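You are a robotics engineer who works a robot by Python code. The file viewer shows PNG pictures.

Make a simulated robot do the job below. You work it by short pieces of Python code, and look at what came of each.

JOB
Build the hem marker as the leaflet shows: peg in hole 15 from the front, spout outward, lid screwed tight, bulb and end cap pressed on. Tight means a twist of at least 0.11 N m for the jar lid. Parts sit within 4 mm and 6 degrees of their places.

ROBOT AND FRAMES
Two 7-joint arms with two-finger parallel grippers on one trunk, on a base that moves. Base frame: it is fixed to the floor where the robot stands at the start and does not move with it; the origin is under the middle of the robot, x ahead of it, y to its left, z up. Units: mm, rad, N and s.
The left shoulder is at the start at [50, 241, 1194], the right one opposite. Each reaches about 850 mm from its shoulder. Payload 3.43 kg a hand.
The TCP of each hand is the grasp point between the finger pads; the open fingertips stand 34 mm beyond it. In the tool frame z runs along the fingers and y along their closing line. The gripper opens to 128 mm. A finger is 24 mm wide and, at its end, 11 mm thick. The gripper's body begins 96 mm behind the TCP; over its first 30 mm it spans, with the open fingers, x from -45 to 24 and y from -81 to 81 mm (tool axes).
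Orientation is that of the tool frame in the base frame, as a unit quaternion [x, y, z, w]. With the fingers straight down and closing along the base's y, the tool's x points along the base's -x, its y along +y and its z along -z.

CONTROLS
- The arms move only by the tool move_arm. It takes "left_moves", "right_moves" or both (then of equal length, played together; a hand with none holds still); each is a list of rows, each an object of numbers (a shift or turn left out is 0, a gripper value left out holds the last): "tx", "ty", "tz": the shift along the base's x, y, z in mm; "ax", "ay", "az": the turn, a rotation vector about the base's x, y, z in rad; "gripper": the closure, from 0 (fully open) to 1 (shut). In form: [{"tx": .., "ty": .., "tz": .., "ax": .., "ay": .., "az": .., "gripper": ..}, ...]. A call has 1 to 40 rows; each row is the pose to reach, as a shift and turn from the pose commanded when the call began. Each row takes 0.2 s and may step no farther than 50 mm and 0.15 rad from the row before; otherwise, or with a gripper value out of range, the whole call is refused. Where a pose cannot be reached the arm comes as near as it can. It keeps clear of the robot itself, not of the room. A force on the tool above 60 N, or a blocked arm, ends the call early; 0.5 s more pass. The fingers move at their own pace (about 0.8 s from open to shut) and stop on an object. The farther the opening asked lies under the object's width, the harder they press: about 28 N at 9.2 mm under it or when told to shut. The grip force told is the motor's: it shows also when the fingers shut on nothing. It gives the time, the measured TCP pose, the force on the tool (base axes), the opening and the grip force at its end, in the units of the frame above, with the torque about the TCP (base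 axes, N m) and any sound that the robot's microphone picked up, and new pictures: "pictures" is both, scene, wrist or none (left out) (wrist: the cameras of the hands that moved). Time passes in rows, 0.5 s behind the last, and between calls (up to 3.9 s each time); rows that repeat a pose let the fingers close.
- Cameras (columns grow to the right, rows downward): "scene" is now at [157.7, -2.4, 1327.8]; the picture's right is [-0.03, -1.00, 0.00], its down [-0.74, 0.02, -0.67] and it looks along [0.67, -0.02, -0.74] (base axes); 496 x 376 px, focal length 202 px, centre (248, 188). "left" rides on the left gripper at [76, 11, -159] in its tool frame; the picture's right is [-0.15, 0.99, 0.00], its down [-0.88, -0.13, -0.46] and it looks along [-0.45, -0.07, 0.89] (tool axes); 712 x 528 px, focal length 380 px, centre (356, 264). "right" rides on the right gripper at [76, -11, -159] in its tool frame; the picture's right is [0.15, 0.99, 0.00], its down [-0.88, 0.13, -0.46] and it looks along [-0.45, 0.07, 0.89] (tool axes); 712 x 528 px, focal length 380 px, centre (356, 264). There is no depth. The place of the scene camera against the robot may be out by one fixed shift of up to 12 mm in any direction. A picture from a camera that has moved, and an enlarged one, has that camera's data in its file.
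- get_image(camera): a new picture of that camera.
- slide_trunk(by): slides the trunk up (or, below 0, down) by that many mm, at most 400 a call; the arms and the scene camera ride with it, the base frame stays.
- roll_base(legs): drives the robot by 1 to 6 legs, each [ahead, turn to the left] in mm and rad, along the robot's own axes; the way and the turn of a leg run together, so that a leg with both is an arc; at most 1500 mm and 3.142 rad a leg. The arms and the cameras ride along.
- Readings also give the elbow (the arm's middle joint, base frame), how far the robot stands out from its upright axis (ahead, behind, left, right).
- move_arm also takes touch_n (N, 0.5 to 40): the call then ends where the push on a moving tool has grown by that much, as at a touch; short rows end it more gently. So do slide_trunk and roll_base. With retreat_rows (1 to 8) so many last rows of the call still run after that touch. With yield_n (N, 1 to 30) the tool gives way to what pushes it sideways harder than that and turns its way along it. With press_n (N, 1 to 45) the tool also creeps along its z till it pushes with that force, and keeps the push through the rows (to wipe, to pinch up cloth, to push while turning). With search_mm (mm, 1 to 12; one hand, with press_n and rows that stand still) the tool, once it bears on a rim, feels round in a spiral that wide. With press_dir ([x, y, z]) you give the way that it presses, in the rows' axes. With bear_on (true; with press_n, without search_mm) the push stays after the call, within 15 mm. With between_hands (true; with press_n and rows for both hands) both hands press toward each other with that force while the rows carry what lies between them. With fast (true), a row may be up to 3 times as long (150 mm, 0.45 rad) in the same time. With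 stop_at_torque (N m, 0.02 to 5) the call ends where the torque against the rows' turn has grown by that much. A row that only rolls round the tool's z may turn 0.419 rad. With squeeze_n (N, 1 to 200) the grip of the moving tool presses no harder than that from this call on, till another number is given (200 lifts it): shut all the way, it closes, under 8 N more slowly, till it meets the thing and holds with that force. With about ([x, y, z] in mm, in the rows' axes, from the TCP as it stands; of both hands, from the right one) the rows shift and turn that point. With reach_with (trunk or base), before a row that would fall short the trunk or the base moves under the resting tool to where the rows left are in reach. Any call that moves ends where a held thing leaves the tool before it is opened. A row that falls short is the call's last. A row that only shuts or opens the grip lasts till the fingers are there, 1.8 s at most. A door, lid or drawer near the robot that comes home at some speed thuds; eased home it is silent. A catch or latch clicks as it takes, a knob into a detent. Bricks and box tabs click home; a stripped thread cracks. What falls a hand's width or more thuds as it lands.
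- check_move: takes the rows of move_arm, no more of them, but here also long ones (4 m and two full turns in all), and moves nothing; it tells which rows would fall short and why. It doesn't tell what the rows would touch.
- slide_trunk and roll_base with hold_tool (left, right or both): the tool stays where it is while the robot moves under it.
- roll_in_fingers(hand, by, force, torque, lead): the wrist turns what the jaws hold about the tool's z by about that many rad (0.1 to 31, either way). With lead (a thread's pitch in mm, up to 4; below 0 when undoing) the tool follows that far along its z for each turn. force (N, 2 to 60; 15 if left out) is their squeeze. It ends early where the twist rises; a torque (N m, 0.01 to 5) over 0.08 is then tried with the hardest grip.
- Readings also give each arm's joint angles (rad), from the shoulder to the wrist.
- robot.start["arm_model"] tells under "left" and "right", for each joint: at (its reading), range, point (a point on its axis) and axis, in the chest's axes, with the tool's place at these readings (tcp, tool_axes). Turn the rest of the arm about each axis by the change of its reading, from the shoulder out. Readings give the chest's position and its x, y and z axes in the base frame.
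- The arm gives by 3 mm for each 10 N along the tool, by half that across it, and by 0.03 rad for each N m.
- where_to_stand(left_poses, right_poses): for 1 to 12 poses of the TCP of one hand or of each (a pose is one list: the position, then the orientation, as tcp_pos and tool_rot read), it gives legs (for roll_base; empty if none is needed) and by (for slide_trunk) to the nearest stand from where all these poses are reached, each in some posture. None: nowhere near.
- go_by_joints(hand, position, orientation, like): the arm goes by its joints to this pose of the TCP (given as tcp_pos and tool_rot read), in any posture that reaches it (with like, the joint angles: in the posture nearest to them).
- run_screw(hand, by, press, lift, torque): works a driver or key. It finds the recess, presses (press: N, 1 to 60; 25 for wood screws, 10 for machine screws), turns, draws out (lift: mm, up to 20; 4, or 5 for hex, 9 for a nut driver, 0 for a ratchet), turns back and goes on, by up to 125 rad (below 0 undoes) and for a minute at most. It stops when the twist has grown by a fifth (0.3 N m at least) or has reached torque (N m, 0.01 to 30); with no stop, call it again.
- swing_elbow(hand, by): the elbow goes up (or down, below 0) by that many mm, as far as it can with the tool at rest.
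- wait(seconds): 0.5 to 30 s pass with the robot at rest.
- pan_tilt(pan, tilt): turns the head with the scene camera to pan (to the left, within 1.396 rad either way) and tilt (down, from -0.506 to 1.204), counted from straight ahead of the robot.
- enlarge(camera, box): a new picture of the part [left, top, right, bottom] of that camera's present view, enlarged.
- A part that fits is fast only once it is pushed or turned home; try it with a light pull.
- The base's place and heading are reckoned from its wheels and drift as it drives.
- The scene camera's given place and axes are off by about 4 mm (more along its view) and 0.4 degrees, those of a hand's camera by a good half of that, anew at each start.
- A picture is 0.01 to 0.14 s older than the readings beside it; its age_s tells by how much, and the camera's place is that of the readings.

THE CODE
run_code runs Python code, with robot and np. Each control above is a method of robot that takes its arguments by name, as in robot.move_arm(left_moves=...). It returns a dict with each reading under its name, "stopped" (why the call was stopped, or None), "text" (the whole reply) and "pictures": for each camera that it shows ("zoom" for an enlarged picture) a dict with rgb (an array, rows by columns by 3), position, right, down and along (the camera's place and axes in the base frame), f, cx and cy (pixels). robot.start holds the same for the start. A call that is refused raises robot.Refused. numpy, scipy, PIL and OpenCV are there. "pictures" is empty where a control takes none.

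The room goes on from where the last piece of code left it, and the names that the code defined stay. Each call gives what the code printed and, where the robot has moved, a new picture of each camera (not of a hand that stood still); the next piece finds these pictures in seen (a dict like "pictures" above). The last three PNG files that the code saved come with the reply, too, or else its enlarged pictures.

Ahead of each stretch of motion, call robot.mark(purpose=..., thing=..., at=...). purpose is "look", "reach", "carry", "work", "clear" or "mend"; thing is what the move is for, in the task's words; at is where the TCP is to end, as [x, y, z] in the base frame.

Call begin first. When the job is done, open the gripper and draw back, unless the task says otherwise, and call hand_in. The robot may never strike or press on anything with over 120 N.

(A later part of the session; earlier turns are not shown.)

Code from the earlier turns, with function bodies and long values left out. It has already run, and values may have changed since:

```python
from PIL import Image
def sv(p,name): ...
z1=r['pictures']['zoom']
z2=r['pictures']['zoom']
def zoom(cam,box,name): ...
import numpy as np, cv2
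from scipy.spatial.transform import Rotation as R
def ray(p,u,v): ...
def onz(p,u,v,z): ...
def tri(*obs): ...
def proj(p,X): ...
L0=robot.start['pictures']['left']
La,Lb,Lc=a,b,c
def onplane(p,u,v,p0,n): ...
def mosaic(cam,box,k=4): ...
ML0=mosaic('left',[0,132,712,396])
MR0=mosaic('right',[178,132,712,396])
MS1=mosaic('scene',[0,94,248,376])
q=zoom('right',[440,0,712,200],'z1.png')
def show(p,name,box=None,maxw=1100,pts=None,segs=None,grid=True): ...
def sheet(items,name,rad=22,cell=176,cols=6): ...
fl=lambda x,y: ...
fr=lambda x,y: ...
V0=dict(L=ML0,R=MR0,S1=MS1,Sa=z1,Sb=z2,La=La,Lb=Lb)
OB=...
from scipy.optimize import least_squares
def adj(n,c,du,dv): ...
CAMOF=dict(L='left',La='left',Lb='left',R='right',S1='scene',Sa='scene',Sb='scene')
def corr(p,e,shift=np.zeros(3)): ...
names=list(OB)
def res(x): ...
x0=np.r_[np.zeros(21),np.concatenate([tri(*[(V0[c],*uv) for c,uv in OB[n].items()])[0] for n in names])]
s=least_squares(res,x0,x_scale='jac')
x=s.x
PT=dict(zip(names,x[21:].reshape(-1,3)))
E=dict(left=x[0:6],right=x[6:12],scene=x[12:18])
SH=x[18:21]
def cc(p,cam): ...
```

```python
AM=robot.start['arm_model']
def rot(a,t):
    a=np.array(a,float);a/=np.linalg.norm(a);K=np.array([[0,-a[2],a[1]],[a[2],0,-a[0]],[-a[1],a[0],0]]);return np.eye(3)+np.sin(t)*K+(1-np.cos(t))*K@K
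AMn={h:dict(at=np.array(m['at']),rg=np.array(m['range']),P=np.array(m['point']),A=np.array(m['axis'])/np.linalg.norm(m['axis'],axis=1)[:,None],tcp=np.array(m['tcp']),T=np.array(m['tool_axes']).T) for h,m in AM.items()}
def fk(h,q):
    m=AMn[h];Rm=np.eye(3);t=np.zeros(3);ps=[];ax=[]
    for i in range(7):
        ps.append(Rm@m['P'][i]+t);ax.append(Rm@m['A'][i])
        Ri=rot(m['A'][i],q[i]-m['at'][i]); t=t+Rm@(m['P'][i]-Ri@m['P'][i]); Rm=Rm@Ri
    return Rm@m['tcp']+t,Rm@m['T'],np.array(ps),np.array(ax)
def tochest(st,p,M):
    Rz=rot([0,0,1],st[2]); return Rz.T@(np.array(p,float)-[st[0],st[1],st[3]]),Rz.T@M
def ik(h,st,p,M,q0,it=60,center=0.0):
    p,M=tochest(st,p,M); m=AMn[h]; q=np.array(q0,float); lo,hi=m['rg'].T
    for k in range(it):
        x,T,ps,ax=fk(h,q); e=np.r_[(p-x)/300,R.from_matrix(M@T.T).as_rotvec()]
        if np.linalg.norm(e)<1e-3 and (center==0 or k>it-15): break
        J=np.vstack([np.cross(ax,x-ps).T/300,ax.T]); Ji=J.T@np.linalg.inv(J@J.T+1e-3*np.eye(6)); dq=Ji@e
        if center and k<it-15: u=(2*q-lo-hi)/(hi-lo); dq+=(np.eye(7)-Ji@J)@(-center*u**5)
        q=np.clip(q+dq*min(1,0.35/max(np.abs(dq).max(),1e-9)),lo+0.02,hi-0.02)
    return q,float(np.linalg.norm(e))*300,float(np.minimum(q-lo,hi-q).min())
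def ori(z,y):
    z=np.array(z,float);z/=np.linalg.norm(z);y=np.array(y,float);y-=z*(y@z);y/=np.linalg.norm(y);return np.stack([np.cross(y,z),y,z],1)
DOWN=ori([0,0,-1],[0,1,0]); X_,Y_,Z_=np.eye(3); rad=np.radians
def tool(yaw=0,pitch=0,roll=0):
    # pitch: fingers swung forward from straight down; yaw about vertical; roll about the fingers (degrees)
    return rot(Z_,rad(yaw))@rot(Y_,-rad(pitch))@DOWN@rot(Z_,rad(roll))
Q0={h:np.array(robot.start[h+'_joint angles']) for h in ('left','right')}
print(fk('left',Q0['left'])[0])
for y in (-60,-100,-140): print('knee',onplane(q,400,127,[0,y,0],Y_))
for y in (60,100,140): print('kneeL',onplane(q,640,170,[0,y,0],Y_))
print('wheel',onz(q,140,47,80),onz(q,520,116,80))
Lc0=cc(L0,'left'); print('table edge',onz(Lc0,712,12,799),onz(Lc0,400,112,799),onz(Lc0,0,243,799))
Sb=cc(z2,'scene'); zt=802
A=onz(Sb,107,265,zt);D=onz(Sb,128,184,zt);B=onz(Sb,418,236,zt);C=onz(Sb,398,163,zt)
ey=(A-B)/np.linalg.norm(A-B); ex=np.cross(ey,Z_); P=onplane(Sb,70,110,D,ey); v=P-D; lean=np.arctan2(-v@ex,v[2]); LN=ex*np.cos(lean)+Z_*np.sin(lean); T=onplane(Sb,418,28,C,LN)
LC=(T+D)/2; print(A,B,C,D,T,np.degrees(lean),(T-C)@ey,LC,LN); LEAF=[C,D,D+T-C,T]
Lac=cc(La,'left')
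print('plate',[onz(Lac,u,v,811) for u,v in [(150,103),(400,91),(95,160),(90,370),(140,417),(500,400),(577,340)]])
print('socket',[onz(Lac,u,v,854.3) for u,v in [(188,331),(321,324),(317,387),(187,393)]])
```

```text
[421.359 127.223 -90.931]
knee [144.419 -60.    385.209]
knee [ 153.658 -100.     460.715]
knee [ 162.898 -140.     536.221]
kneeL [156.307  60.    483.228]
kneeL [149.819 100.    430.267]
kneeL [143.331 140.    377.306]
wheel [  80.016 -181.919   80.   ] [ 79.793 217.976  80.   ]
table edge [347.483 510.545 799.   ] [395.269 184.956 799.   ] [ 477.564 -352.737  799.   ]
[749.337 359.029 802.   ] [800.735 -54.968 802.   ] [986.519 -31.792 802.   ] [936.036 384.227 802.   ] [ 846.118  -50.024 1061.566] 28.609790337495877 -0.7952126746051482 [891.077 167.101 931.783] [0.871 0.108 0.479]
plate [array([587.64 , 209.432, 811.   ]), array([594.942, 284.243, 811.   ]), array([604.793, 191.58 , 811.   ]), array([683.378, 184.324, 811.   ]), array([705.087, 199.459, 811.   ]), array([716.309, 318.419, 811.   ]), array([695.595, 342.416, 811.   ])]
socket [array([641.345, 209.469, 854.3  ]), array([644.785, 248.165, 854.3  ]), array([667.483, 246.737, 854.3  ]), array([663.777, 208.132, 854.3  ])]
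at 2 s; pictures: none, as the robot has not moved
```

```python
def camtool(h):
    p=robot.start['pictures'][h]; M=R.from_quat(robot.start[h+'_tool_rot']).as_matrix(); t=np.array(robot.start[h+'_tcp_pos'])
    return M.T@(p['position']-t),M.T@np.stack([p['right'],p['down'],p['along']],1)
CT={h:camtool(h) for h in ('left','right')}; print(CT)
def vcam(h,p,M):
    c,A=CT[h]; A=M@A; return dict(position=np.array(p)+M@c,right=A[:,0],down=A[:,1],along=A[:,2],f=380.2,cx=356,cy=264)
st=(200,0,0,1194); best=[]
for roll in (0,90,-90,180):
  for pitch in (20,30,40,50,60):
    for z in (1130,1170,1210):
      qq=Q0['left'].copy(); qq[6]-=rad(roll) if roll!=180 else -np.pi
      last=None
      for x in range(700,1100,20):
        M=tool(0,pitch,roll); p=np.array([x,200,z]); qq,e,mg=ik('left',st,p,M,qq)
        if e>2 or qq[3]<0.45: break
        last=(p,M,qq.copy(),mg)
      if last is None: continue
      p,M,qq,mg=last; c=vcam('left',p,M); v=c['position']-LC
      print(roll,pitch,p,round(np.degrees(np.arcsin(v@LN/np.linalg.norm(v)))),proj(c,np.array(LEAF)).round().astype(int).tolist(),qq.round(1))
```

```text
{'left': (array([  76. ,   10.7, -158.8]), array([[-0.146, -0.881, -0.45 ],
       [ 0.989, -0.13 , -0.067],
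       [ 0.001, -0.455,  0.89 ]])), 'right': (array([  77.1,  -12.6, -158.5]), array([[ 0.148, -0.88 , -0.451],
       [ 0.989,  0.132,  0.067],
       [ 0.   , -0.456,  0.89 ]]))}
0 20 [ 900  200 1130] 9 [[171, 141], [514, 41], [768, -143], [-132, 155]] [ 1.8  0.2 -1.4  0.6 -1.8  1.6 -2.8]
0 20 [ 880  200 1170] 9 [[187, 139], [500, 48], [672, -81], [-46, 149]] [ 1.8  0.3 -1.4  0.7 -1.8  1.6 -2.7]
0 20 [ 880  200 1210] 11 [[194, 125], [490, 38], [627, -89], [-8, 120]] [ 1.9  0.2 -1.4  0.5 -1.8  1.7 -2.8]
0 30 [ 940  200 1130] 12 [[127, 57], [534, -76], [1013, -478], [-303, 67]] [ 1.7  0.2 -1.4  0.7 -1.9  1.4 -2.7]
0 30 [ 940  200 1170] 13 [[136, 38], [520, -91], [864, -444], [-226, 19]] [ 1.8  0.2 -1.4  0.5 -1.8  1.4 -2.8]
0 30 [ 920  200 1210] 12 [[154, 39], [504, -78], [726, -313], [-121, 23]] [ 1.9  0.2 -1.3  0.6 -1.8  1.5 -2.8]
0 40 [ 980  200 1130] 15 [[55, -52], [578, -255], [2642, -2368], [-692, -70]] [ 1.7  0.2 -1.4  0.6 -2.   1.2 -2.7]
0 40 [ 980  200 1170] 16 [[65, -78], [560, -277], [1676, -1658], [-559, -146]] [ 1.8  0.2 -1.3  0.5 -1.9  1.2 -2.8]
0 40 [ 960  200 1210] 15 [[90, -76], [535, -252], [1049, -909], [-351, -126]] [ 1.8  0.2 -1.3  0.6 -1.9  1.3 -2.8]
0 50 [1020  200 1130] 20 [[-80, -221], [691, -617], [-1032, 1697], [-2229, -457]] [ 1.7  0.2 -1.4  0.6 -2.   0.9 -2.7]
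0 50 [1000  200 1170] 17 [[-36, -218], [635, -552], [-5450, 7870], [-1164, -347]] [ 1.7  0.3 -1.4  0.7 -2.   1.1 -2.6]
0 50 [1000  200 1210] 19 [[-29, -256], [613, -589], [138109, -227761], [-1008, -466]] [ 1.8  0.2 -1.3  0.6 -2.   1.1 -2.7]
0 60 [1040  200 1130] 22 [[-308, -467], [1005, -1469], [-349, 797], [-26524, -4548]] [ 1.6  0.3 -1.4  0.7 -2.2  0.8 -2.5]
0 60 [1040  200 1170] 23 [[-311, -551], [963, -1608], [-344, 1022], [-16983, -5284]] [ 1.7  0.2 -1.4  0.6 -2.1  0.8 -2.6]
0 60 [1040  200 1210] 24 [[-314, -633], [924, -1740], [-339, 1261], [-12563, -5625]] [ 1.7  0.2 -1.3  0.5 -2.1  0.8 -2.7]
90 60 [ 880  200 1130] 4 [[216, 346], [2, -27], [-282, -350], [307, 549]] [ 2.4  0.4 -2.5  1.7 -2.2  0.6 -3. ]
90 60 [ 800  200 1170] -4 [[237, 309], [81, -8], [61, -135], [323, 448]] [ 2.6  0.6 -2.5  2.  -2.2  0.7 -3. ]
-90 20 [ 900  200 1130] 19 [[354, -111], [430, 266], [562, 425], [499, -708]] [ 1.8  0.2 -1.4  0.6 -1.8  1.6 -1.2]
-90 20 [ 880  200 1170] 17 [[349, -93], [422, 253], [529, 380], [444, -483]] [ 1.8  0.3 -1.4  0.7 -1.8  1.6 -1.1]
-90 20 [ 880  200 1210] 18 [[361, -83], [427, 241], [527, 348], [458, -384]] [ 1.9  0.2 -1.4  0.5 -1.8  1.7 -1.2]
-90 30 [ 940  200 1130] 21 [[457, -146], [503, 270], [659, 476], [801, -1126]] [ 1.7  0.2 -1.4  0.7 -1.9  1.4 -1.2]
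-90 30 [ 940  200 1170] 22 [[469, -133], [509, 257], [654, 425], [743, -774]] [ 1.8  0.2 -1.4  0.5 -1.8  1.4 -1.3]
-90 30 [ 920  200 1210] 20 [[461, -113], [501, 243], [618, 377], [638, -529]] [ 1.9  0.2 -1.3  0.6 -1.8  1.5 -1.2]
-90 40 [ 980  200 1130] 24 [[583, -204], [588, 286], [796, 578], [2089, -3357]] [ 1.7  0.2 -1.4  0.6 -2.   1.2 -1.1]
-90 40 [ 980  200 1170] 24 [[596, -186], [596, 270], [789, 507], [1390, -1620]] [ 1.8  0.2 -1.3  0.5 -1.9  1.2 -1.2]
-90 40 [ 960  200 1210] 22 [[581, -160], [586, 254], [737, 436], [985, -893]] [ 1.8  0.2 -1.3  0.6 -1.9  1.3 -1.2]
-90 50 [1020  200 1130] 27 [[768, -307], [696, 318], [1029, 801], [-1442, 3176]] [ 1.7  0.2 -1.4  0.6 -2.   0.9 -1.1]
-90 50 [1000  200 1170] 24 [[737, -259], [682, 293], [922, 632], [6735, -9736]] [ 1.7  0.3 -1.4  0.7 -2.   1.1 -1.1]
-90 50 [1000  200 1210] 25 [[750, -241], [694, 278], [920, 556], [2611, -2858]] [ 1.8  0.2 -1.3  0.6 -2.   1.1 -1.2]
-90 60 [1040  200 1130] 28 [[1026, -473], [809, 366], [1316, 1202], [-329, 1325]] [ 1.6  0.3 -1.4  0.7 -2.2  0.8 -1. ]
-90 60 [1040  200 1170] 28 [[1041, -437], [828, 345], [1297, 997], [-798, 1753]] [ 1.7  0.2 -1.4  0.6 -2.1  0.8 -1. ]
-90 60 [1040  200 1210] 28 [[1054, -406], [845, 325], [1284, 850], [-1684, 2563]] [ 1.7  0.2 -1.3  0.5 -2.1  0.8 -1.2]
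180 20 [ 900  200 1130] 33 [[544, 136], [229, 221], [149, 422], [777, 277]] [ 1.8  0.2 -1.4  0.6 -1.8  1.6  0.4]
180 20 [ 880  200 1170] 30 [[530, 127], [237, 207], [173, 372], [718, 240]] [ 1.8  0.3 -1.4  0.7 -1.8  1.6  0.4]
180 20 [ 880  200 1210] 30 [[519, 133], [247, 208], [197, 354], [675, 237]] [ 1.9  0.2 -1.4  0.5 -1.8  1.7  0.3]
180 30 [ 940  200 1130] 34 [[549, 214], [240, 293], [141, 515], [809, 366]] [ 1.7  0.2 -1.4  0.7 -1.9  1.4  0.4]
180 30 [ 940  200 1170] 34 [[536, 219], [251, 292], [174, 483], [744, 353]] [ 1.8  0.2 -1.4  0.5 -1.8  1.4  0.3]
180 30 [ 920  200 1210] 31 [[524, 210], [258, 279], [198, 435], [692, 319]] [ 1.9  0.2 -1.3  0.6 -1.8  1.5  0.4]
180 40 [ 980  200 1130] 36 [[562, 289], [245, 366], [111, 642], [880, 474]] [ 1.7  0.2 -1.4  0.6 -2.   1.2  0.4]
180 40 [ 980  200 1170] 35 [[549, 293], [255, 365], [155, 597], [799, 453]] [ 1.8  0.2 -1.3  0.5 -1.9  1.2  0.3]
180 40 [ 960  200 1210] 32 [[535, 284], [264, 350], [187, 534], [732, 409]] [ 1.8  0.2 -1.3  0.6 -1.9  1.3  0.4]
180 50 [1020  200 1130] 38 [[585, 367], [242, 449], [40, 848], [1027, 632]] [ 1.7  0.2 -1.4  0.6 -2.   0.9  0.4]
180 50 [1000  200 1170] 34 [[566, 356], [254, 430], [113, 716], [882, 543]] [ 1.7  0.3 -1.4  0.7 -2.   1.1  0.5]
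180 50 [1000  200 1210] 34 [[555, 360], [264, 430], [156, 672], [807, 524]] [ 1.8  0.2 -1.3  0.6 -2.   1.1  0.4]
180 60 [1040  200 1130] 37 [[614, 439], [232, 528], [-113, 1146], [1285, 820]] [ 1.6  0.3 -1.4  0.7 -2.2  0.8  0.6]
180 60 [1040  200 1170] 36 [[599, 444], [246, 527], [9, 999], [1083, 748]] [ 1.7  0.2 -1.4  0.6 -2.1  0.8  0.5]
180 60 [1040  200 1210] 36 [[586, 448], [258, 525], [85, 907], [957, 703]] [ 1.7  0.2 -1.3  0.5 -2.1  0.8  0.4]
at 2 s; pictures: none, as the robot has not moved
```

```python
st=(205,0,0,1194)
for roll in (-160,-170,-180):
  for pitch in (0,5,10):
    for z in (1170,1210):
      qq=np.array([1.8,0.3,-1.4,0.7,-1.8,1.6,0.3]); last=None
      for x in range(700,1100,10):
        M=tool(0,pitch,roll); p=np.array([x,170,z]); qq,e,mg=ik('left',st,p,M,qq)
        if e>2 or qq[3]<0.5: break
        last=(p,M,qq.copy(),mg)
      if last is None: continue
      p,M,qq,mg=last; c=vcam('left',p,M); v=c['position']-LC
      print(roll,pitch,p,round(np.degrees(np.arcsin(v@LN/np.linalg.norm(v)))),proj(c,np.array(LEAF)).round().astype(int).tolist(),qq.round(2))
print(tool(0,0,-90))
```

```text
-160 0 [ 810  170 1170] 26 [[448, -122], [168, 127], [161, 312], [676, -51]] [ 1.9   0.15 -1.44  0.55 -1.55  1.94  0.08]
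-160 0 [ 790  170 1210] 24 [[434, -127], [171, 110], [166, 272], [624, -69]] [ 2.    0.17 -1.54  0.59 -1.41  1.98  0.11]
-160 5 [ 830  170 1170] 27 [[464, -60], [196, 162], [182, 339], [681, 5]] [ 1.88  0.15 -1.37  0.56 -1.65  1.88  0.07]
-160 5 [ 810  170 1210] 25 [[450, -65], [199, 146], [189, 299], [631, -12]] [ 1.97  0.17 -1.44  0.6  -1.54  1.93  0.1 ]
-160 10 [ 850  170 1170] 28 [[479, -8], [220, 194], [200, 368], [692, 55]] [ 1.87  0.16 -1.37  0.58 -1.68  1.8   0.07]
-160 10 [ 830  170 1210] 25 [[466, -13], [224, 179], [208, 328], [641, 39]] [ 1.94  0.18 -1.36  0.62 -1.65  1.87  0.1 ]
-170 0 [ 810  170 1170] 27 [[486, -96], [164, 92], [133, 281], [690, 18]] [ 1.9   0.15 -1.44  0.55 -1.55  1.94  0.25]
-170 0 [ 790  170 1210] 25 [[473, -104], [170, 74], [143, 240], [645, -8]] [ 2.    0.17 -1.54  0.59 -1.41  1.98  0.28]
-170 5 [ 830  170 1170] 28 [[491, -34], [188, 132], [150, 312], [686, 71]] [ 1.88  0.15 -1.37  0.56 -1.65  1.88  0.24]
-170 5 [ 810  170 1210] 25 [[478, -41], [194, 116], [163, 272], [642, 46]] [ 1.97  0.17 -1.44  0.6  -1.54  1.93  0.28]
-170 10 [ 850  170 1170] 29 [[497, 20], [207, 169], [165, 344], [687, 119]] [ 1.87  0.16 -1.37  0.58 -1.69  1.8   0.24]
-170 10 [ 830  170 1210] 26 [[484, 12], [213, 154], [178, 304], [643, 95]] [ 1.94  0.18 -1.36  0.62 -1.65  1.87  0.27]
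-180 0 [ 810  170 1170] 28 [[518, -63], [167, 54], [108, 244], [691, 85]] [ 1.9   0.15 -1.44  0.55 -1.55  1.94  0.42]
-180 0 [ 790  170 1210] 25 [[505, -74], [175, 38], [125, 203], [654, 52]] [ 2.    0.17 -1.54  0.59 -1.41  1.98  0.46]
-180 5 [ 830  170 1170] 29 [[512, -3], [185, 100], [121, 279], [679, 133]] [ 1.88  0.15 -1.37  0.56 -1.66  1.88  0.42]
-180 5 [ 810  170 1210] 26 [[500, -13], [193, 85], [140, 240], [642, 102]] [ 1.97  0.17 -1.44  0.6  -1.54  1.93  0.45]
-180 10 [ 850  170 1170] 29 [[508, 49], [199, 142], [131, 314], [673, 177]] [ 1.87  0.16 -1.36  0.58 -1.7   1.8   0.42]
-180 10 [ 830  170 1210] 27 [[497, 40], [207, 128], [151, 275], [636, 147]] [ 1.94  0.18 -1.36  0.62 -1.66  1.87  0.45]
[[-0. -1.  0.]
 [-1.  0.  0.]
 [ 0.  0. -1.]]
at 2 s; pictures: none, as the robot has not moved
```

```python
ST={k:v for k,v in robot.start.items()}
def upd(r):
    for k,v in r.items():
        if k not in('pictures','text'): ST[k]=v
    return r
robot.mark(purpose='reach',thing='hem marker parts and leaflet',at=[621.6,128.1,1102.9])
r=upd(robot.pan_tilt(pan=0.0,tilt=1.05))
MS2=mosaic('scene',[124,94,372,188])
r=upd(robot.roll_base(legs=[[200,0]])); print(r['text'])
```

```text
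t: 8.9
left_tcp_pos: [556.7, 126.8, 1102.7]
left_tool_rot: [0.0, 1.0, 0.0, 0.0]
left_ft_force: [-0.1, 0.1, 0.8]
left_moment: [0.01, -0.01, 0.0]
left_opening: 127.8
left_grip_force: 0.1
left_joint angles: [1.737, 0.572, -1.311, 1.782, -1.351, 1.878, -1.88]
left_elbow: [449.1, 393.1, 1244.3]
right_tcp_pos: [462.3, -504.9, 1086.8]
right_tool_rot: [0.0, 1.0, 0.0, 0.0]
right_ft_force: [0.1, -0.3, -0.4]
right_moment: [-0.01, -0.02, 0.01]
right_opening: 128.1
right_grip_force: 0.1
right_joint angles: [1.782, -0.166, 1.353, 1.836, 1.299, 1.752, 1.422]
right_elbow: [486.9, -209.8, 1263.7]
trunk travel left (down, up): [-365.0, 36.0]
robot x, y, heading: [133.3, 4.3, -0.002]
stands out: [467.0, 280.0, 458.0, 584.0]
chest position: [135.8, 1.1, 1193.6]
chest axes: [[1.0, 0.0004, 0.0], [-0.0004, 1.0, 0.0], [0.0, 0.0, 1.0]]
head pan, tilt: [-0.002, 1.052]
stops so far: 1
stopped in leg 1: the robot was blocked (the scanner: something stands in the base's way); the commanded pose is now the measured one
at 9 s; pictures: scene, right, left, 042_zoom.png, 043_zoom.png
```

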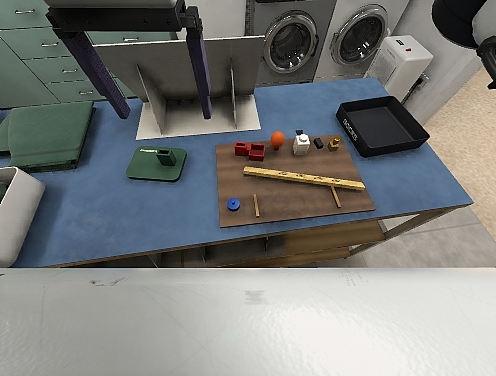

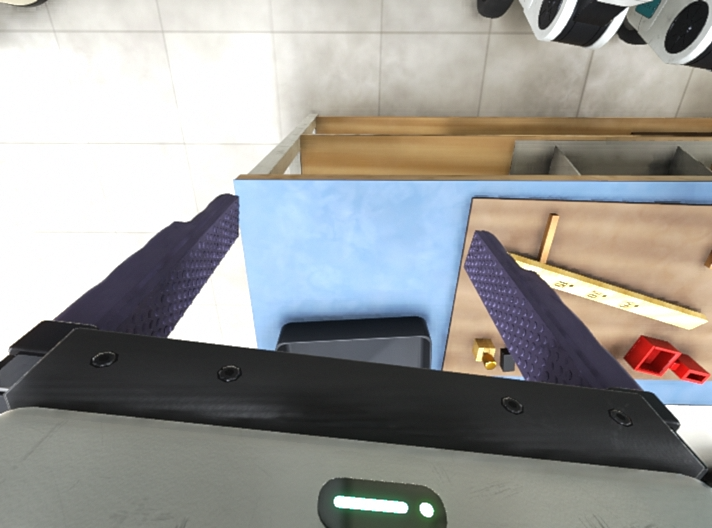

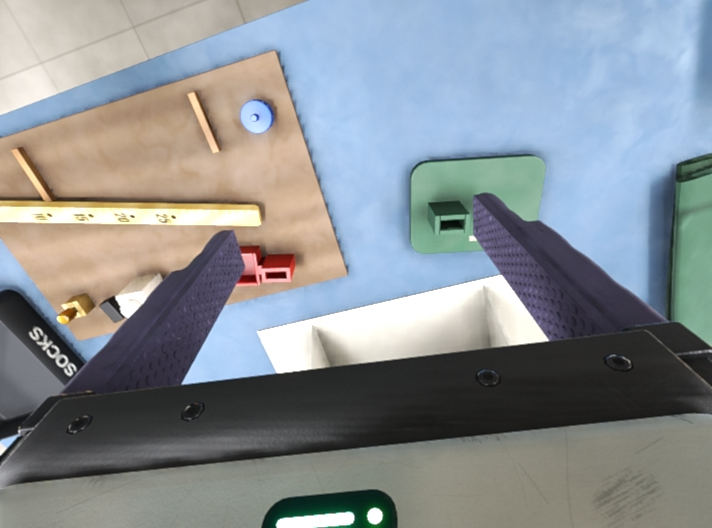

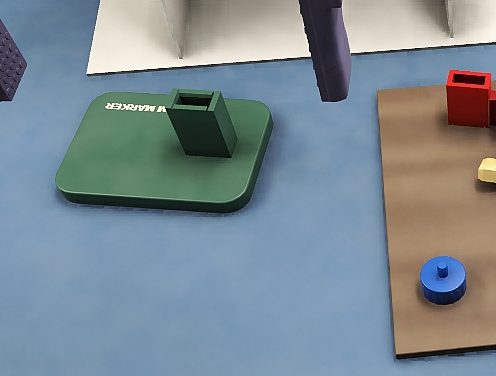

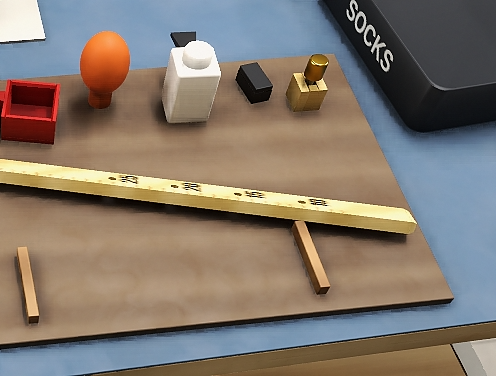

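```python
ML1=mosaic('left',[0,0,712,396]); MR1=mosaic('right',[356,132,712,396]); MS3=mosaic('scene',[124,94,496,282])
st=(135.8,1.1,0,1193.6)
for roll in (-180,):
  for pitch in (5,10,15,20):
    for z in (1130,1170,1210):
      qq=np.array([1.8,0.3,-1.4,0.7,-1.8,1.6,0.3]); last=None
      for x in range(650,1100,5):
        M=tool(0,pitch,roll); p=np.array([x,180,z]); qq,e,mg=ik('left',st,p,M,qq)
        if e>2 or qq[3]<0.42: break
        last=(p,M,qq.copy(),mg)
      if last is None: continue
      p,M,qq,mg=last; c=vcam('left',p,M); v=c['position']-LC
      print(roll,pitch,p,round(np.degrees(np.arcsin(v@LN/np.linalg.norm(v)))),proj(c,np.array(LEAF)).round().astype(int).tolist(),qq.round(2))
show(ML1,'z1.png',[0,700,1300,1400]); show(MR1,'z2.png',[400,400,1424,1056]); show(MS3,'z3.png',[360,110,1020,540])
```

```text
-180 5 [ 780  180 1130] 21 [[536, -72], [165, 51], [71, 233], [774, 35]] [ 1.82  0.13 -1.38  0.48 -1.68  1.81  0.35]
-180 5 [ 765  180 1170] 20 [[521, -73], [176, 42], [101, 197], [714, 19]] [ 1.88  0.14 -1.37  0.51 -1.67  1.88  0.37]
-180 5 [ 750  180 1210] 19 [[508, -74], [186, 34], [125, 169], [669, 7]] [ 1.98  0.13 -1.45  0.48 -1.56  1.92  0.37]
-180 10 [ 800  180 1130] 22 [[529, -11], [182, 98], [87, 270], [755, 90]] [ 1.81  0.14 -1.38  0.5  -1.72  1.72  0.36]
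-180 10 [ 790  180 1170] 21 [[515, -7], [194, 93], [119, 242], [698, 82]] [ 1.88  0.11 -1.37  0.44 -1.71  1.79  0.33]
-180 10 [ 770  180 1210] 19 [[503, -13], [203, 82], [141, 208], [656, 61]] [ 1.95  0.14 -1.36  0.5  -1.68  1.86  0.37]
-180 15 [ 825  180 1130] 23 [[525, 46], [197, 144], [100, 314], [744, 147]] [ 1.81  0.11 -1.38  0.44 -1.75  1.63  0.32]
-180 15 [ 810  180 1170] 22 [[512, 44], [207, 135], [130, 278], [689, 129]] [ 1.87  0.13 -1.37  0.48 -1.74  1.7   0.34]
-180 15 [ 795  180 1210] 21 [[501, 43], [216, 128], [154, 250], [648, 116]] [ 1.94  0.12 -1.36  0.46 -1.73  1.77  0.34]
-180 20 [ 845  180 1130] 24 [[524, 92], [207, 182], [105, 351], [741, 192]] [ 1.79  0.12 -1.38  0.46 -1.79  1.54  0.33]
-180 20 [ 830  180 1170] 23 [[511, 90], [218, 174], [137, 315], [687, 174]] [ 1.86  0.14 -1.36  0.51 -1.77  1.61  0.36]
-180 20 [ 815  180 1210] 21 [[500, 89], [227, 167], [161, 287], [645, 160]] [ 1.93  0.13 -1.35  0.5  -1.76  1.68  0.35]
at 9 s; pictures: z1.png, z2.png, z3.png
```

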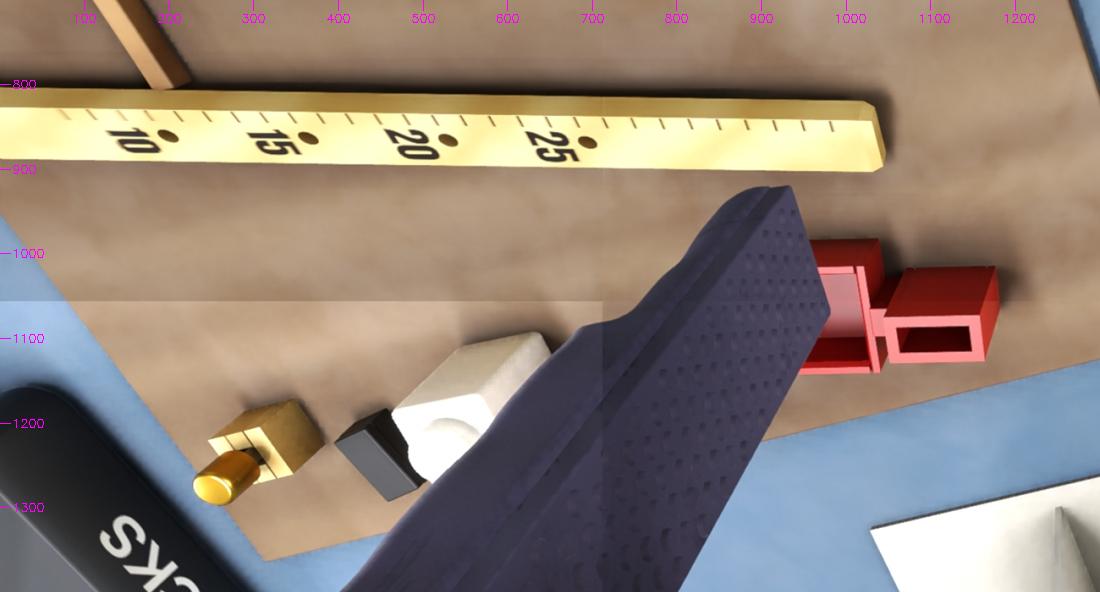

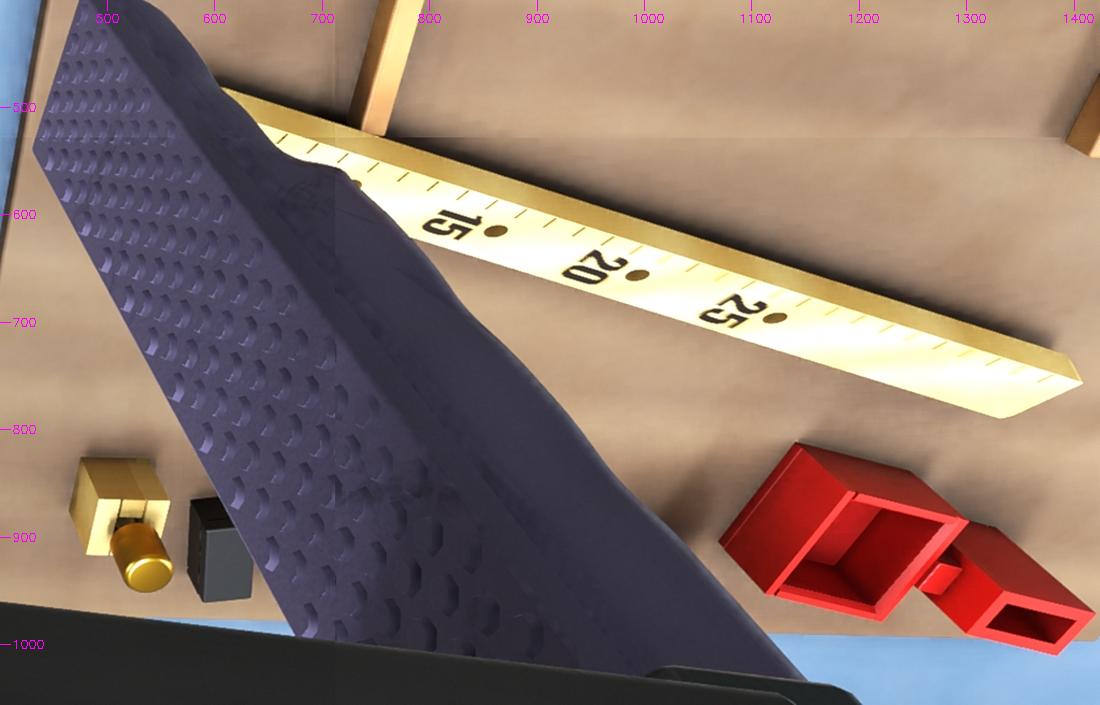

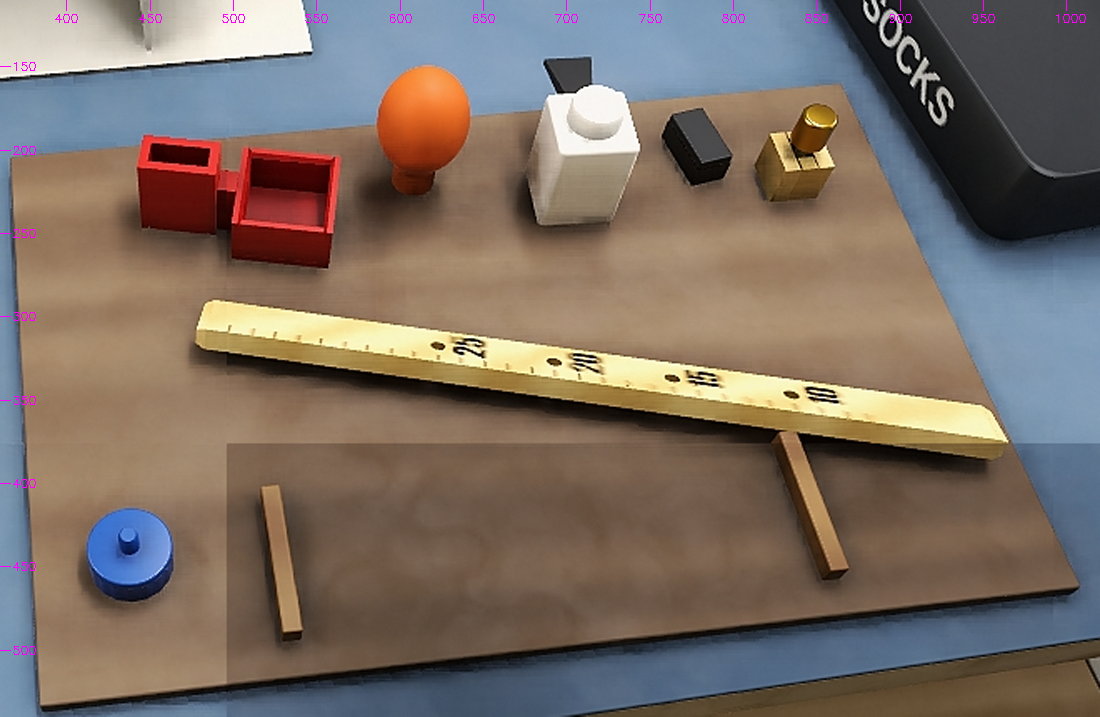

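```python
from scipy.ndimage import gaussian_filter1d
def pose(h): return np.array(ST[h+'_tcp_pos'],float),R.from_quat(ST[h+'_tool_rot']).as_matrix()
CMD={h:pose(h) for h in ('left','right')}
def rv(M): return R.from_matrix(M).as_rotvec()
def dense(start,wps,v,w,blend):
    P=[start[0]];Ms=[start[1]];T=[0.]
    for p,M in wps:
        p=np.array(p,float); M=Ms[-1] if M is None else M
        T.append(T[-1]+max(np.linalg.norm(p-P[-1])/v,np.linalg.norm(rv(M@Ms[-1].T))/w,1e-3));P.append(p);Ms.append(M)
    def at(t):
        t=min(max(t,0),T[-1]); i=min(max(np.searchsorted(T,t)-1,0),len(T)-2); a=(t-T[i])/(T[i+1]-T[i])
        return P[i]+(P[i+1]-P[i])*a,R.from_rotvec(rv(Ms[i+1]@Ms[i].T)*a).as_matrix()@Ms[i]
    def sm(t):
        b=min(blend,t,T[-1]-t)
        if b<=1e-6: return at(t)
        S=[at(t+d) for d in np.linspace(-b,b,9)]
        return np.mean([s[0] for s in S],0),R.from_matrix(np.array([s[1] for s in S])).mean().as_matrix()
    return T[-1],sm
def plan(left=None,right=None,v=40,w=0.13,blend=0.9,grip={},n=None,hold=0):
    D={h:dense(CMD[h],wp,v,w,blend) for h,wp in (('left',left),('right',right)) if wp is not None}
    Tm=max(d[0] for d in D.values()); N=n or int(np.ceil(Tm+(1.6 if Tm>1 else 0)))
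    while True:
        wt=np.minimum(1,np.minimum(np.arange(1,N+1),np.arange(N,0,-1))/2.5); s=np.cumsum(wt)/wt.sum()
        if n or Tm*wt.max()/wt.sum()<=1.05: break
        N+=1
    out={}
    for h,(T,f) in D.items():
        out[h]=[f(T*x)+(grip.get(h),) for x in s]; out[h]+=[out[h][-1]]*hold
    return out
def rows(h,seq):
    p0,M0=CMD[h]; o=[]
    for p,M,g in seq:
        d=dict(zip(('tx','ty','tz','ax','ay','az'),map(float,np.r_[p-p0,rv(M@M0.T)])))
        if g is not None: d['gripper']=float(np.clip(1-g/128,0,1))
        o.append(d)
    return o
def chk(pl): print(robot.check_move(**{h+'_moves':rows(h,s) for h,s in pl.items()})['text'])
def rep(r,hs):
    print('t',r['t'],'stopped:',r['stopped'],'chest',r['chest position'])
    for h in hs:
        p,M=pose(h); print(' ',h,p,'err',(p-CMD[h][0]).round(1),np.degrees(rv(M@CMD[h][1].T)).round(1),'F',r[h+'_ft_force'],'M',r[h+'_moment'],'open',r[h+'_opening'],'grip',r[h+'_grip_force'],'q',r[h+'_joint angles'])
    for l in r['text'].split('\n'):
        if not l.startswith(('t:','left_','right_','trunk','robot x','stands','chest','head','stops so')): print('  >',l)
LOG=[]
def run(pl,**kw):
    r=upd(robot.move_arm(**{h+'_moves':rows(h,s) for h,s in pl.items()},**kw)); LOG.append(r)
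    for h,s in pl.items(): CMD[h]=s[-1][:2]
    rep(r,pl)
    if r['stopped'] or any(k in kw for k in('press_n','yield_n')):
        for h in pl: CMD[h]=pose(h)
    return r
pl=plan(left=[([670,160,1150],tool(0,7,-90)),([800,180,1170],tool(0,15,-178))]); print(len(pl['left'])); chk(pl)
```

```text
26
every row is in reach
at 9 s; pictures: scene
```

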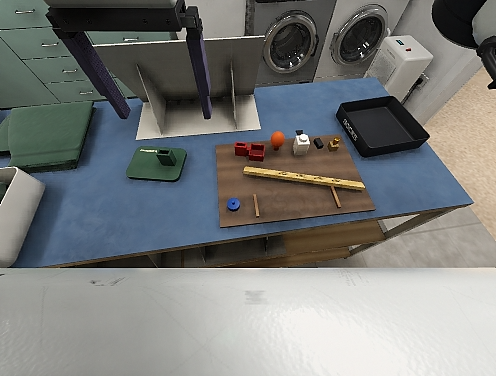

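```python
robot.mark(purpose='look',thing='leaflet',at=[800,180,1170])
r=run(pl)
```

```text
t 14.6 stopped: None chest [135.2, -0.2, 1192.7]
  left [ 800.4  181.6 1170.1] err [0.4 1.6 0.1] [-0.2  0.2  0.2] F [0.0, 0.3, 0.2] M [0.01, 0.01, -0.02] open 127.8 grip 0.0 q [1.944, 0.197, -1.634, 0.607, -1.471, 1.639, 0.379]
  > left joints allow a turn about the tool's z of: [3.316, -2.618]
at 15 s; pictures: scene, left
```

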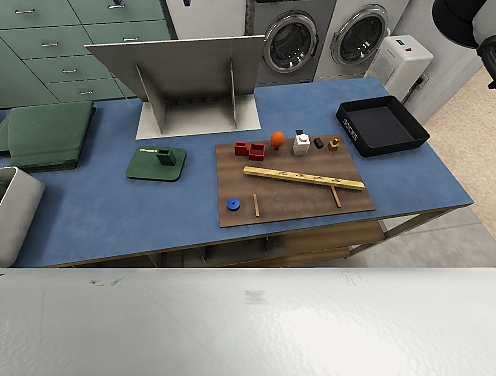

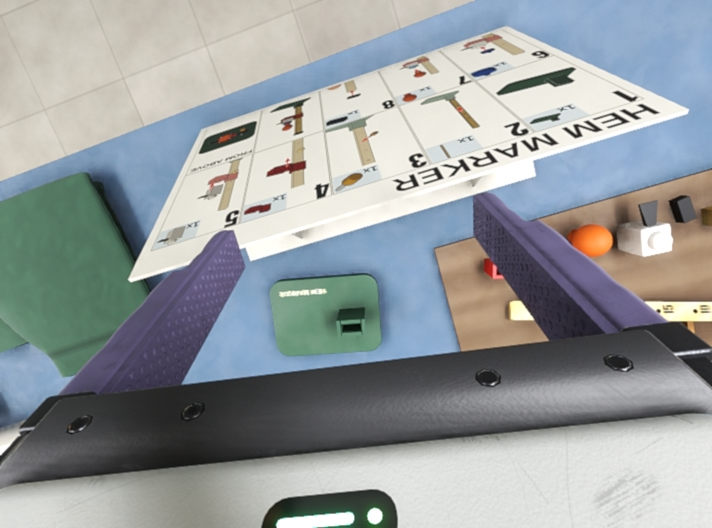

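```python
L2=seen['left']; ML2=mosaic('left',[120,10,710,360],k=6)
k=ML2['f']/380.2; tom=lambda u,v:((u-356)*k+ML2['cx'],(v-264)*k+ML2['cy'])
src=np.float32([tom(690,111),tom(130,279),tom(201,129),tom(505,26)])
Hm=cv2.getPerspectiveTransform(src,np.float32([[0,0],[2100,0],[2100,1485],[0,1485]]))
LF=cv2.warpPerspective(ML2['rgb'],Hm,(2100,1485),flags=cv2.INTER_CUBIC)
Image.fromarray(LF).resize((1120,792),Image.LANCZOS).save('z1.png')
Image.fromarray(LF[140:820,830:2100]).resize((1120,600),Image.LANCZOS).save('z2.png')
Image.fromarray(LF[790:1485,830:2100]).resize((1120,613),Image.LANCZOS).save('z3.png')
Image.fromarray(LF[140:1485,0:880]).resize((720,1100),Image.LANCZOS).save('leaf_left.jpg',quality=95)
```

```text
at 15 s; pictures: z1.png, z2.png, z3.png
```

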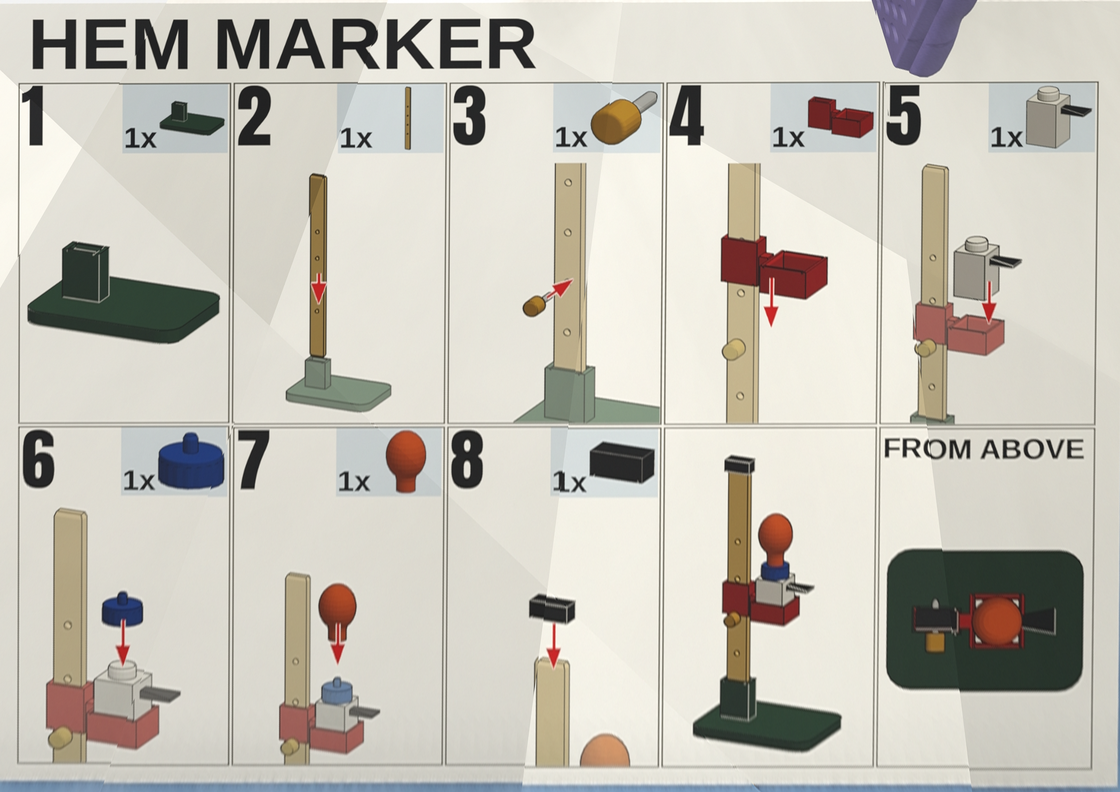

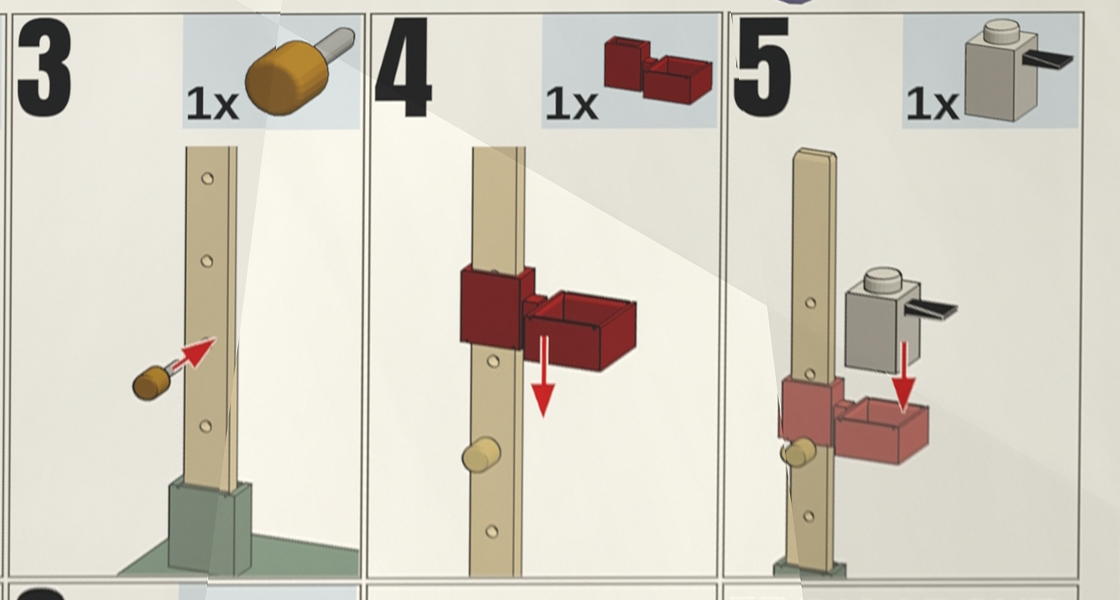

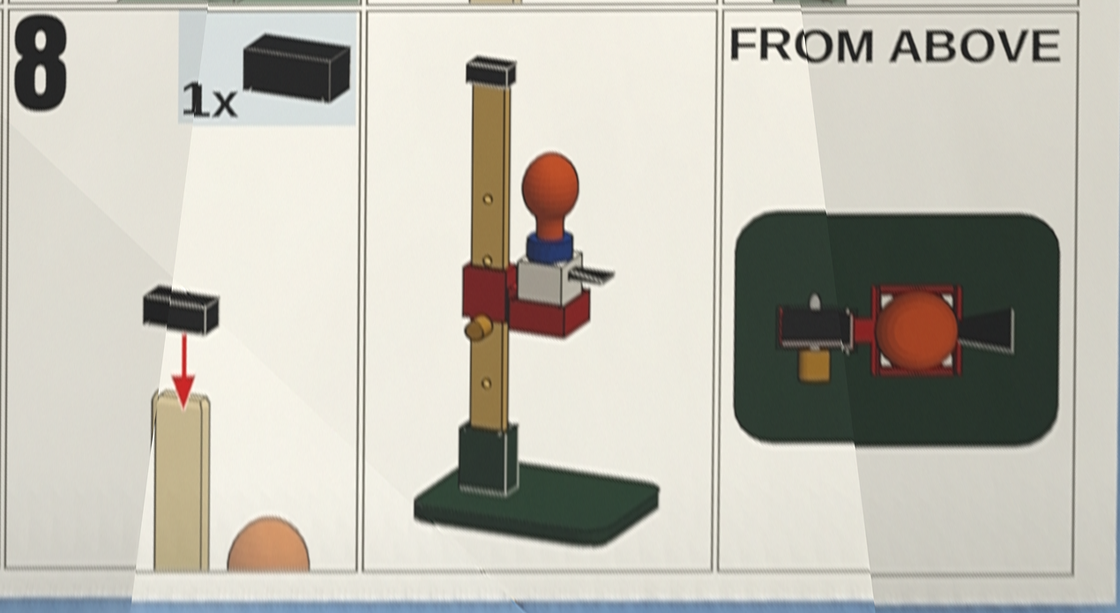

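View /workdir/runs/start0/leaf_left.jpg

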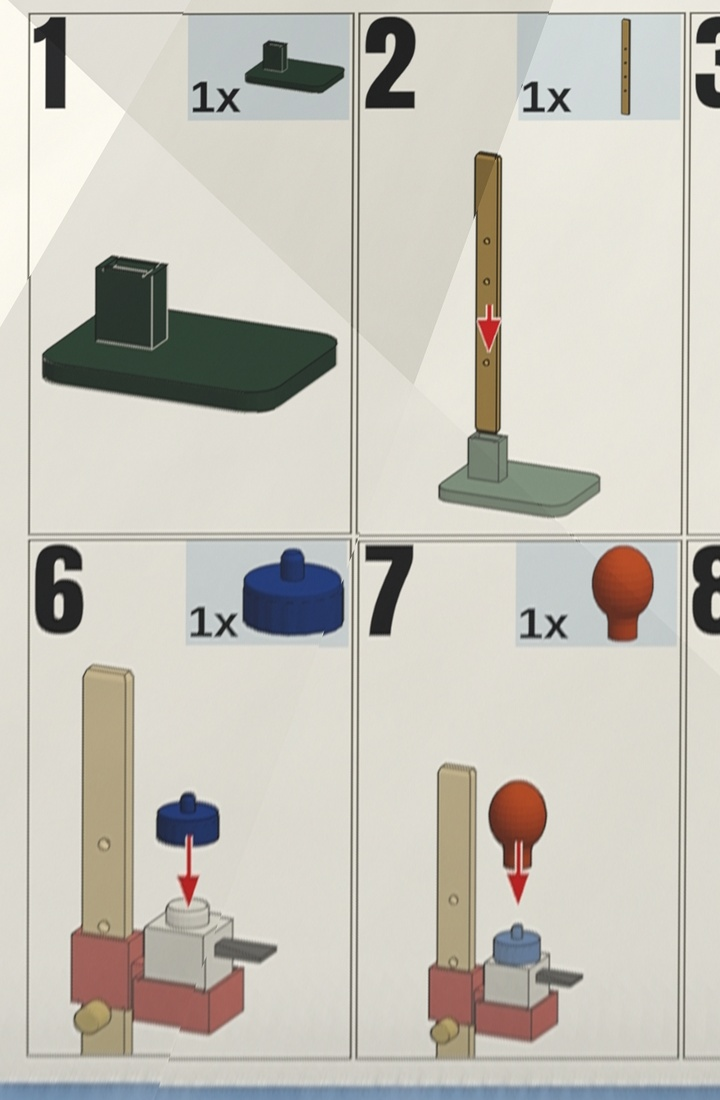

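```python
ML2b=mosaic('left',[268,270,386,358],k=6); ML2c=mosaic('left',[594,180,712,268],k=6)
sv(ML2b,'z1.png'); sv(ML2c,'z2.png'); print(show(ML1,'z3.png',[1620,590,2200,1040],maxw=1160))
```

```text
(1620, 590, 2.0)
at 15 s; pictures: z1.png, z2.png, z3.png
```

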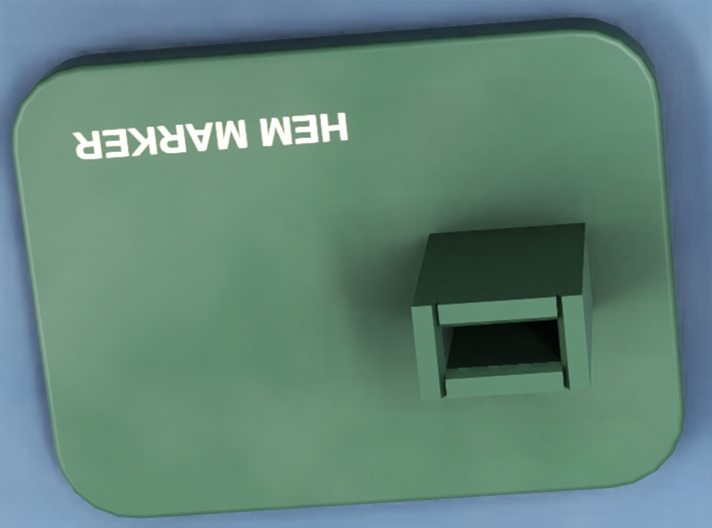

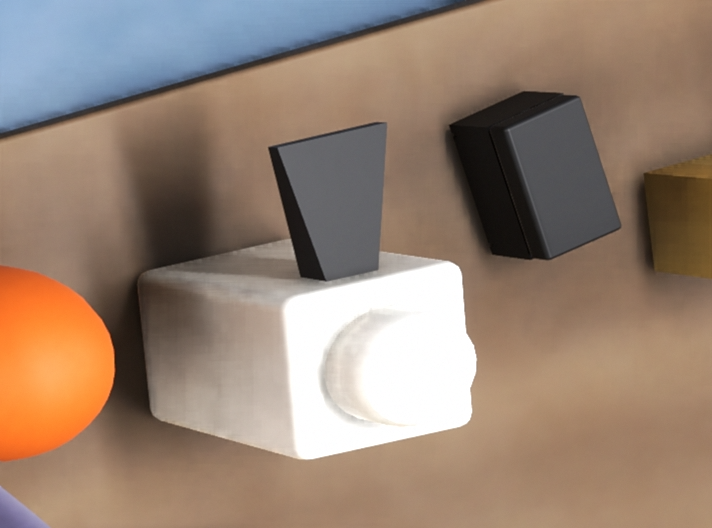

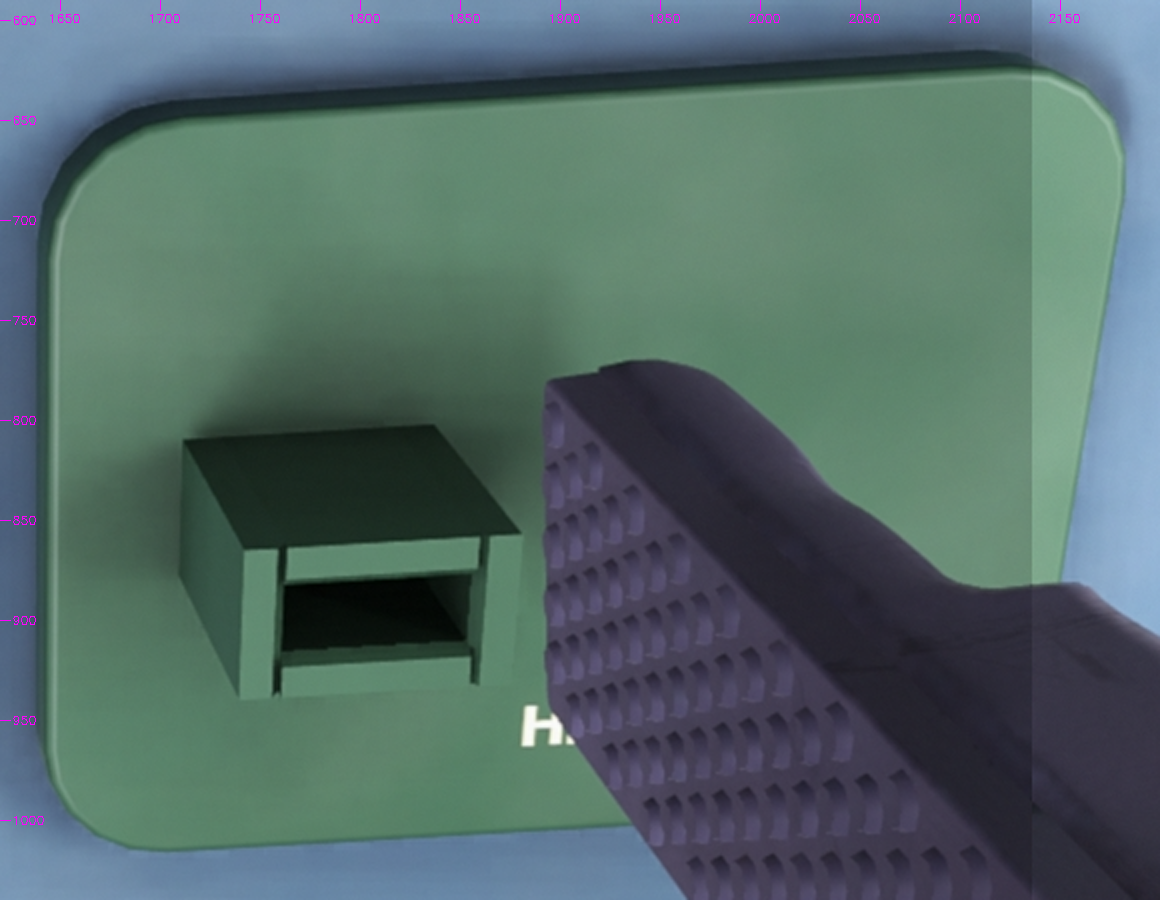

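```python
VW={} # name -> (picture, camera, shot, stand)
for n,p,c,s_,sd in [('L',ML0,'left','L0',0),('La',La,'left','L0',0),('Lb',Lb,'left','L0',0),('Lc',Lc,'left','L0',0),('R',MR0,'right','R0',0),('Sa',z1,'scene','S0',0),('Sb',z2,'scene','S0',0),('S1',MS1,'scene','S1',0),('L1',ML1,'left','L1',1),('R1',MR1,'right','R1',1),('S3',MS3,'scene','S3',1),('L2b',ML2b,'left','L2',1),('L2c',ML2c,'left','L2',1),('L2',ML2,'left','L2',1)]: VW[n]=(p,c,s_,sd)
def add(view,tr,**pts):
    l,t,s=tr
    for n,(x,y) in pts.items(): OB.setdefault(n,{})[view]=(l+x/s,t+y/s)
add('L1',(0,700,.84615),h10=(168,136),h15=(308,138),h20=(448,140.5),h25=(588,143),slvNR=(884,317),slvFL=(984,361),slvNL=(985,315),slvFR=(887,363),matFR=(267,562),peg=(214,487))
add('R1',(400,400,1.07422),h15=(495,231),h20=(637,275),h25=(775,318),crNR=(853,491),slvNR=(1003,592),slvFL=(1060,655),slvNL=(1095,614),slvFR=(972,636),peg=(149,573))
add('S3',(360,110,1.66667),h10=(791,395),h15=(672,378),h20=(554,362),h25=(438,346),matNL=(41,706),matNR=(1078,586),matFL=(10,157),matFR=(841,84),s1n=(292,631),s1f=(269.5,486),s2n=(835,571),nip=(128,536),slvFL=(143,135),slvNR=(219,168),crNR=(335,225),peg=(820,113))
add('L1',(1620,590,2),sockNR=(244,549),sockNL=(521,533),sockFR=(240,700),sockNRb=(184,440),sockNLb=(434,425))
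add('L2b',(0,0,1),sockFL=(412,306),sockFR=(581,294),sockNR=(590,387),sockNL=(420,401))
add('La',(0,0,1),sockNL=(321,324),sockFR=(187,393),sockNRb=(157,240),sockNLb=(278,234))
add('Lb',(0,0,1),slvNL=(557,350),slvFR=(443,403))
add('L1',(0,0,.25),matNL=(276,51),matFL=(347,274),s1n=(192,93.5),s1f=(216,152),nip=(254,118))
for n,uv in dict(matFL=(434,245.5),h25=(668,307),h20=(703,306.5)).items(): OB[n]['L2']=tom(*uv)
it=[(VW[c][0],u,v,n+' '+c) for n,d in OB.items() for c,(u,v) in d.items() if VW[c][3]==1]
sheet(it[:32],'z1.png',rad=20,cell=140,cols=8); sheet(it[32:],'z2.png',rad=20,cell=140,cols=8)
```

```text
at 15 s; pictures: z1.png, z2.png
```

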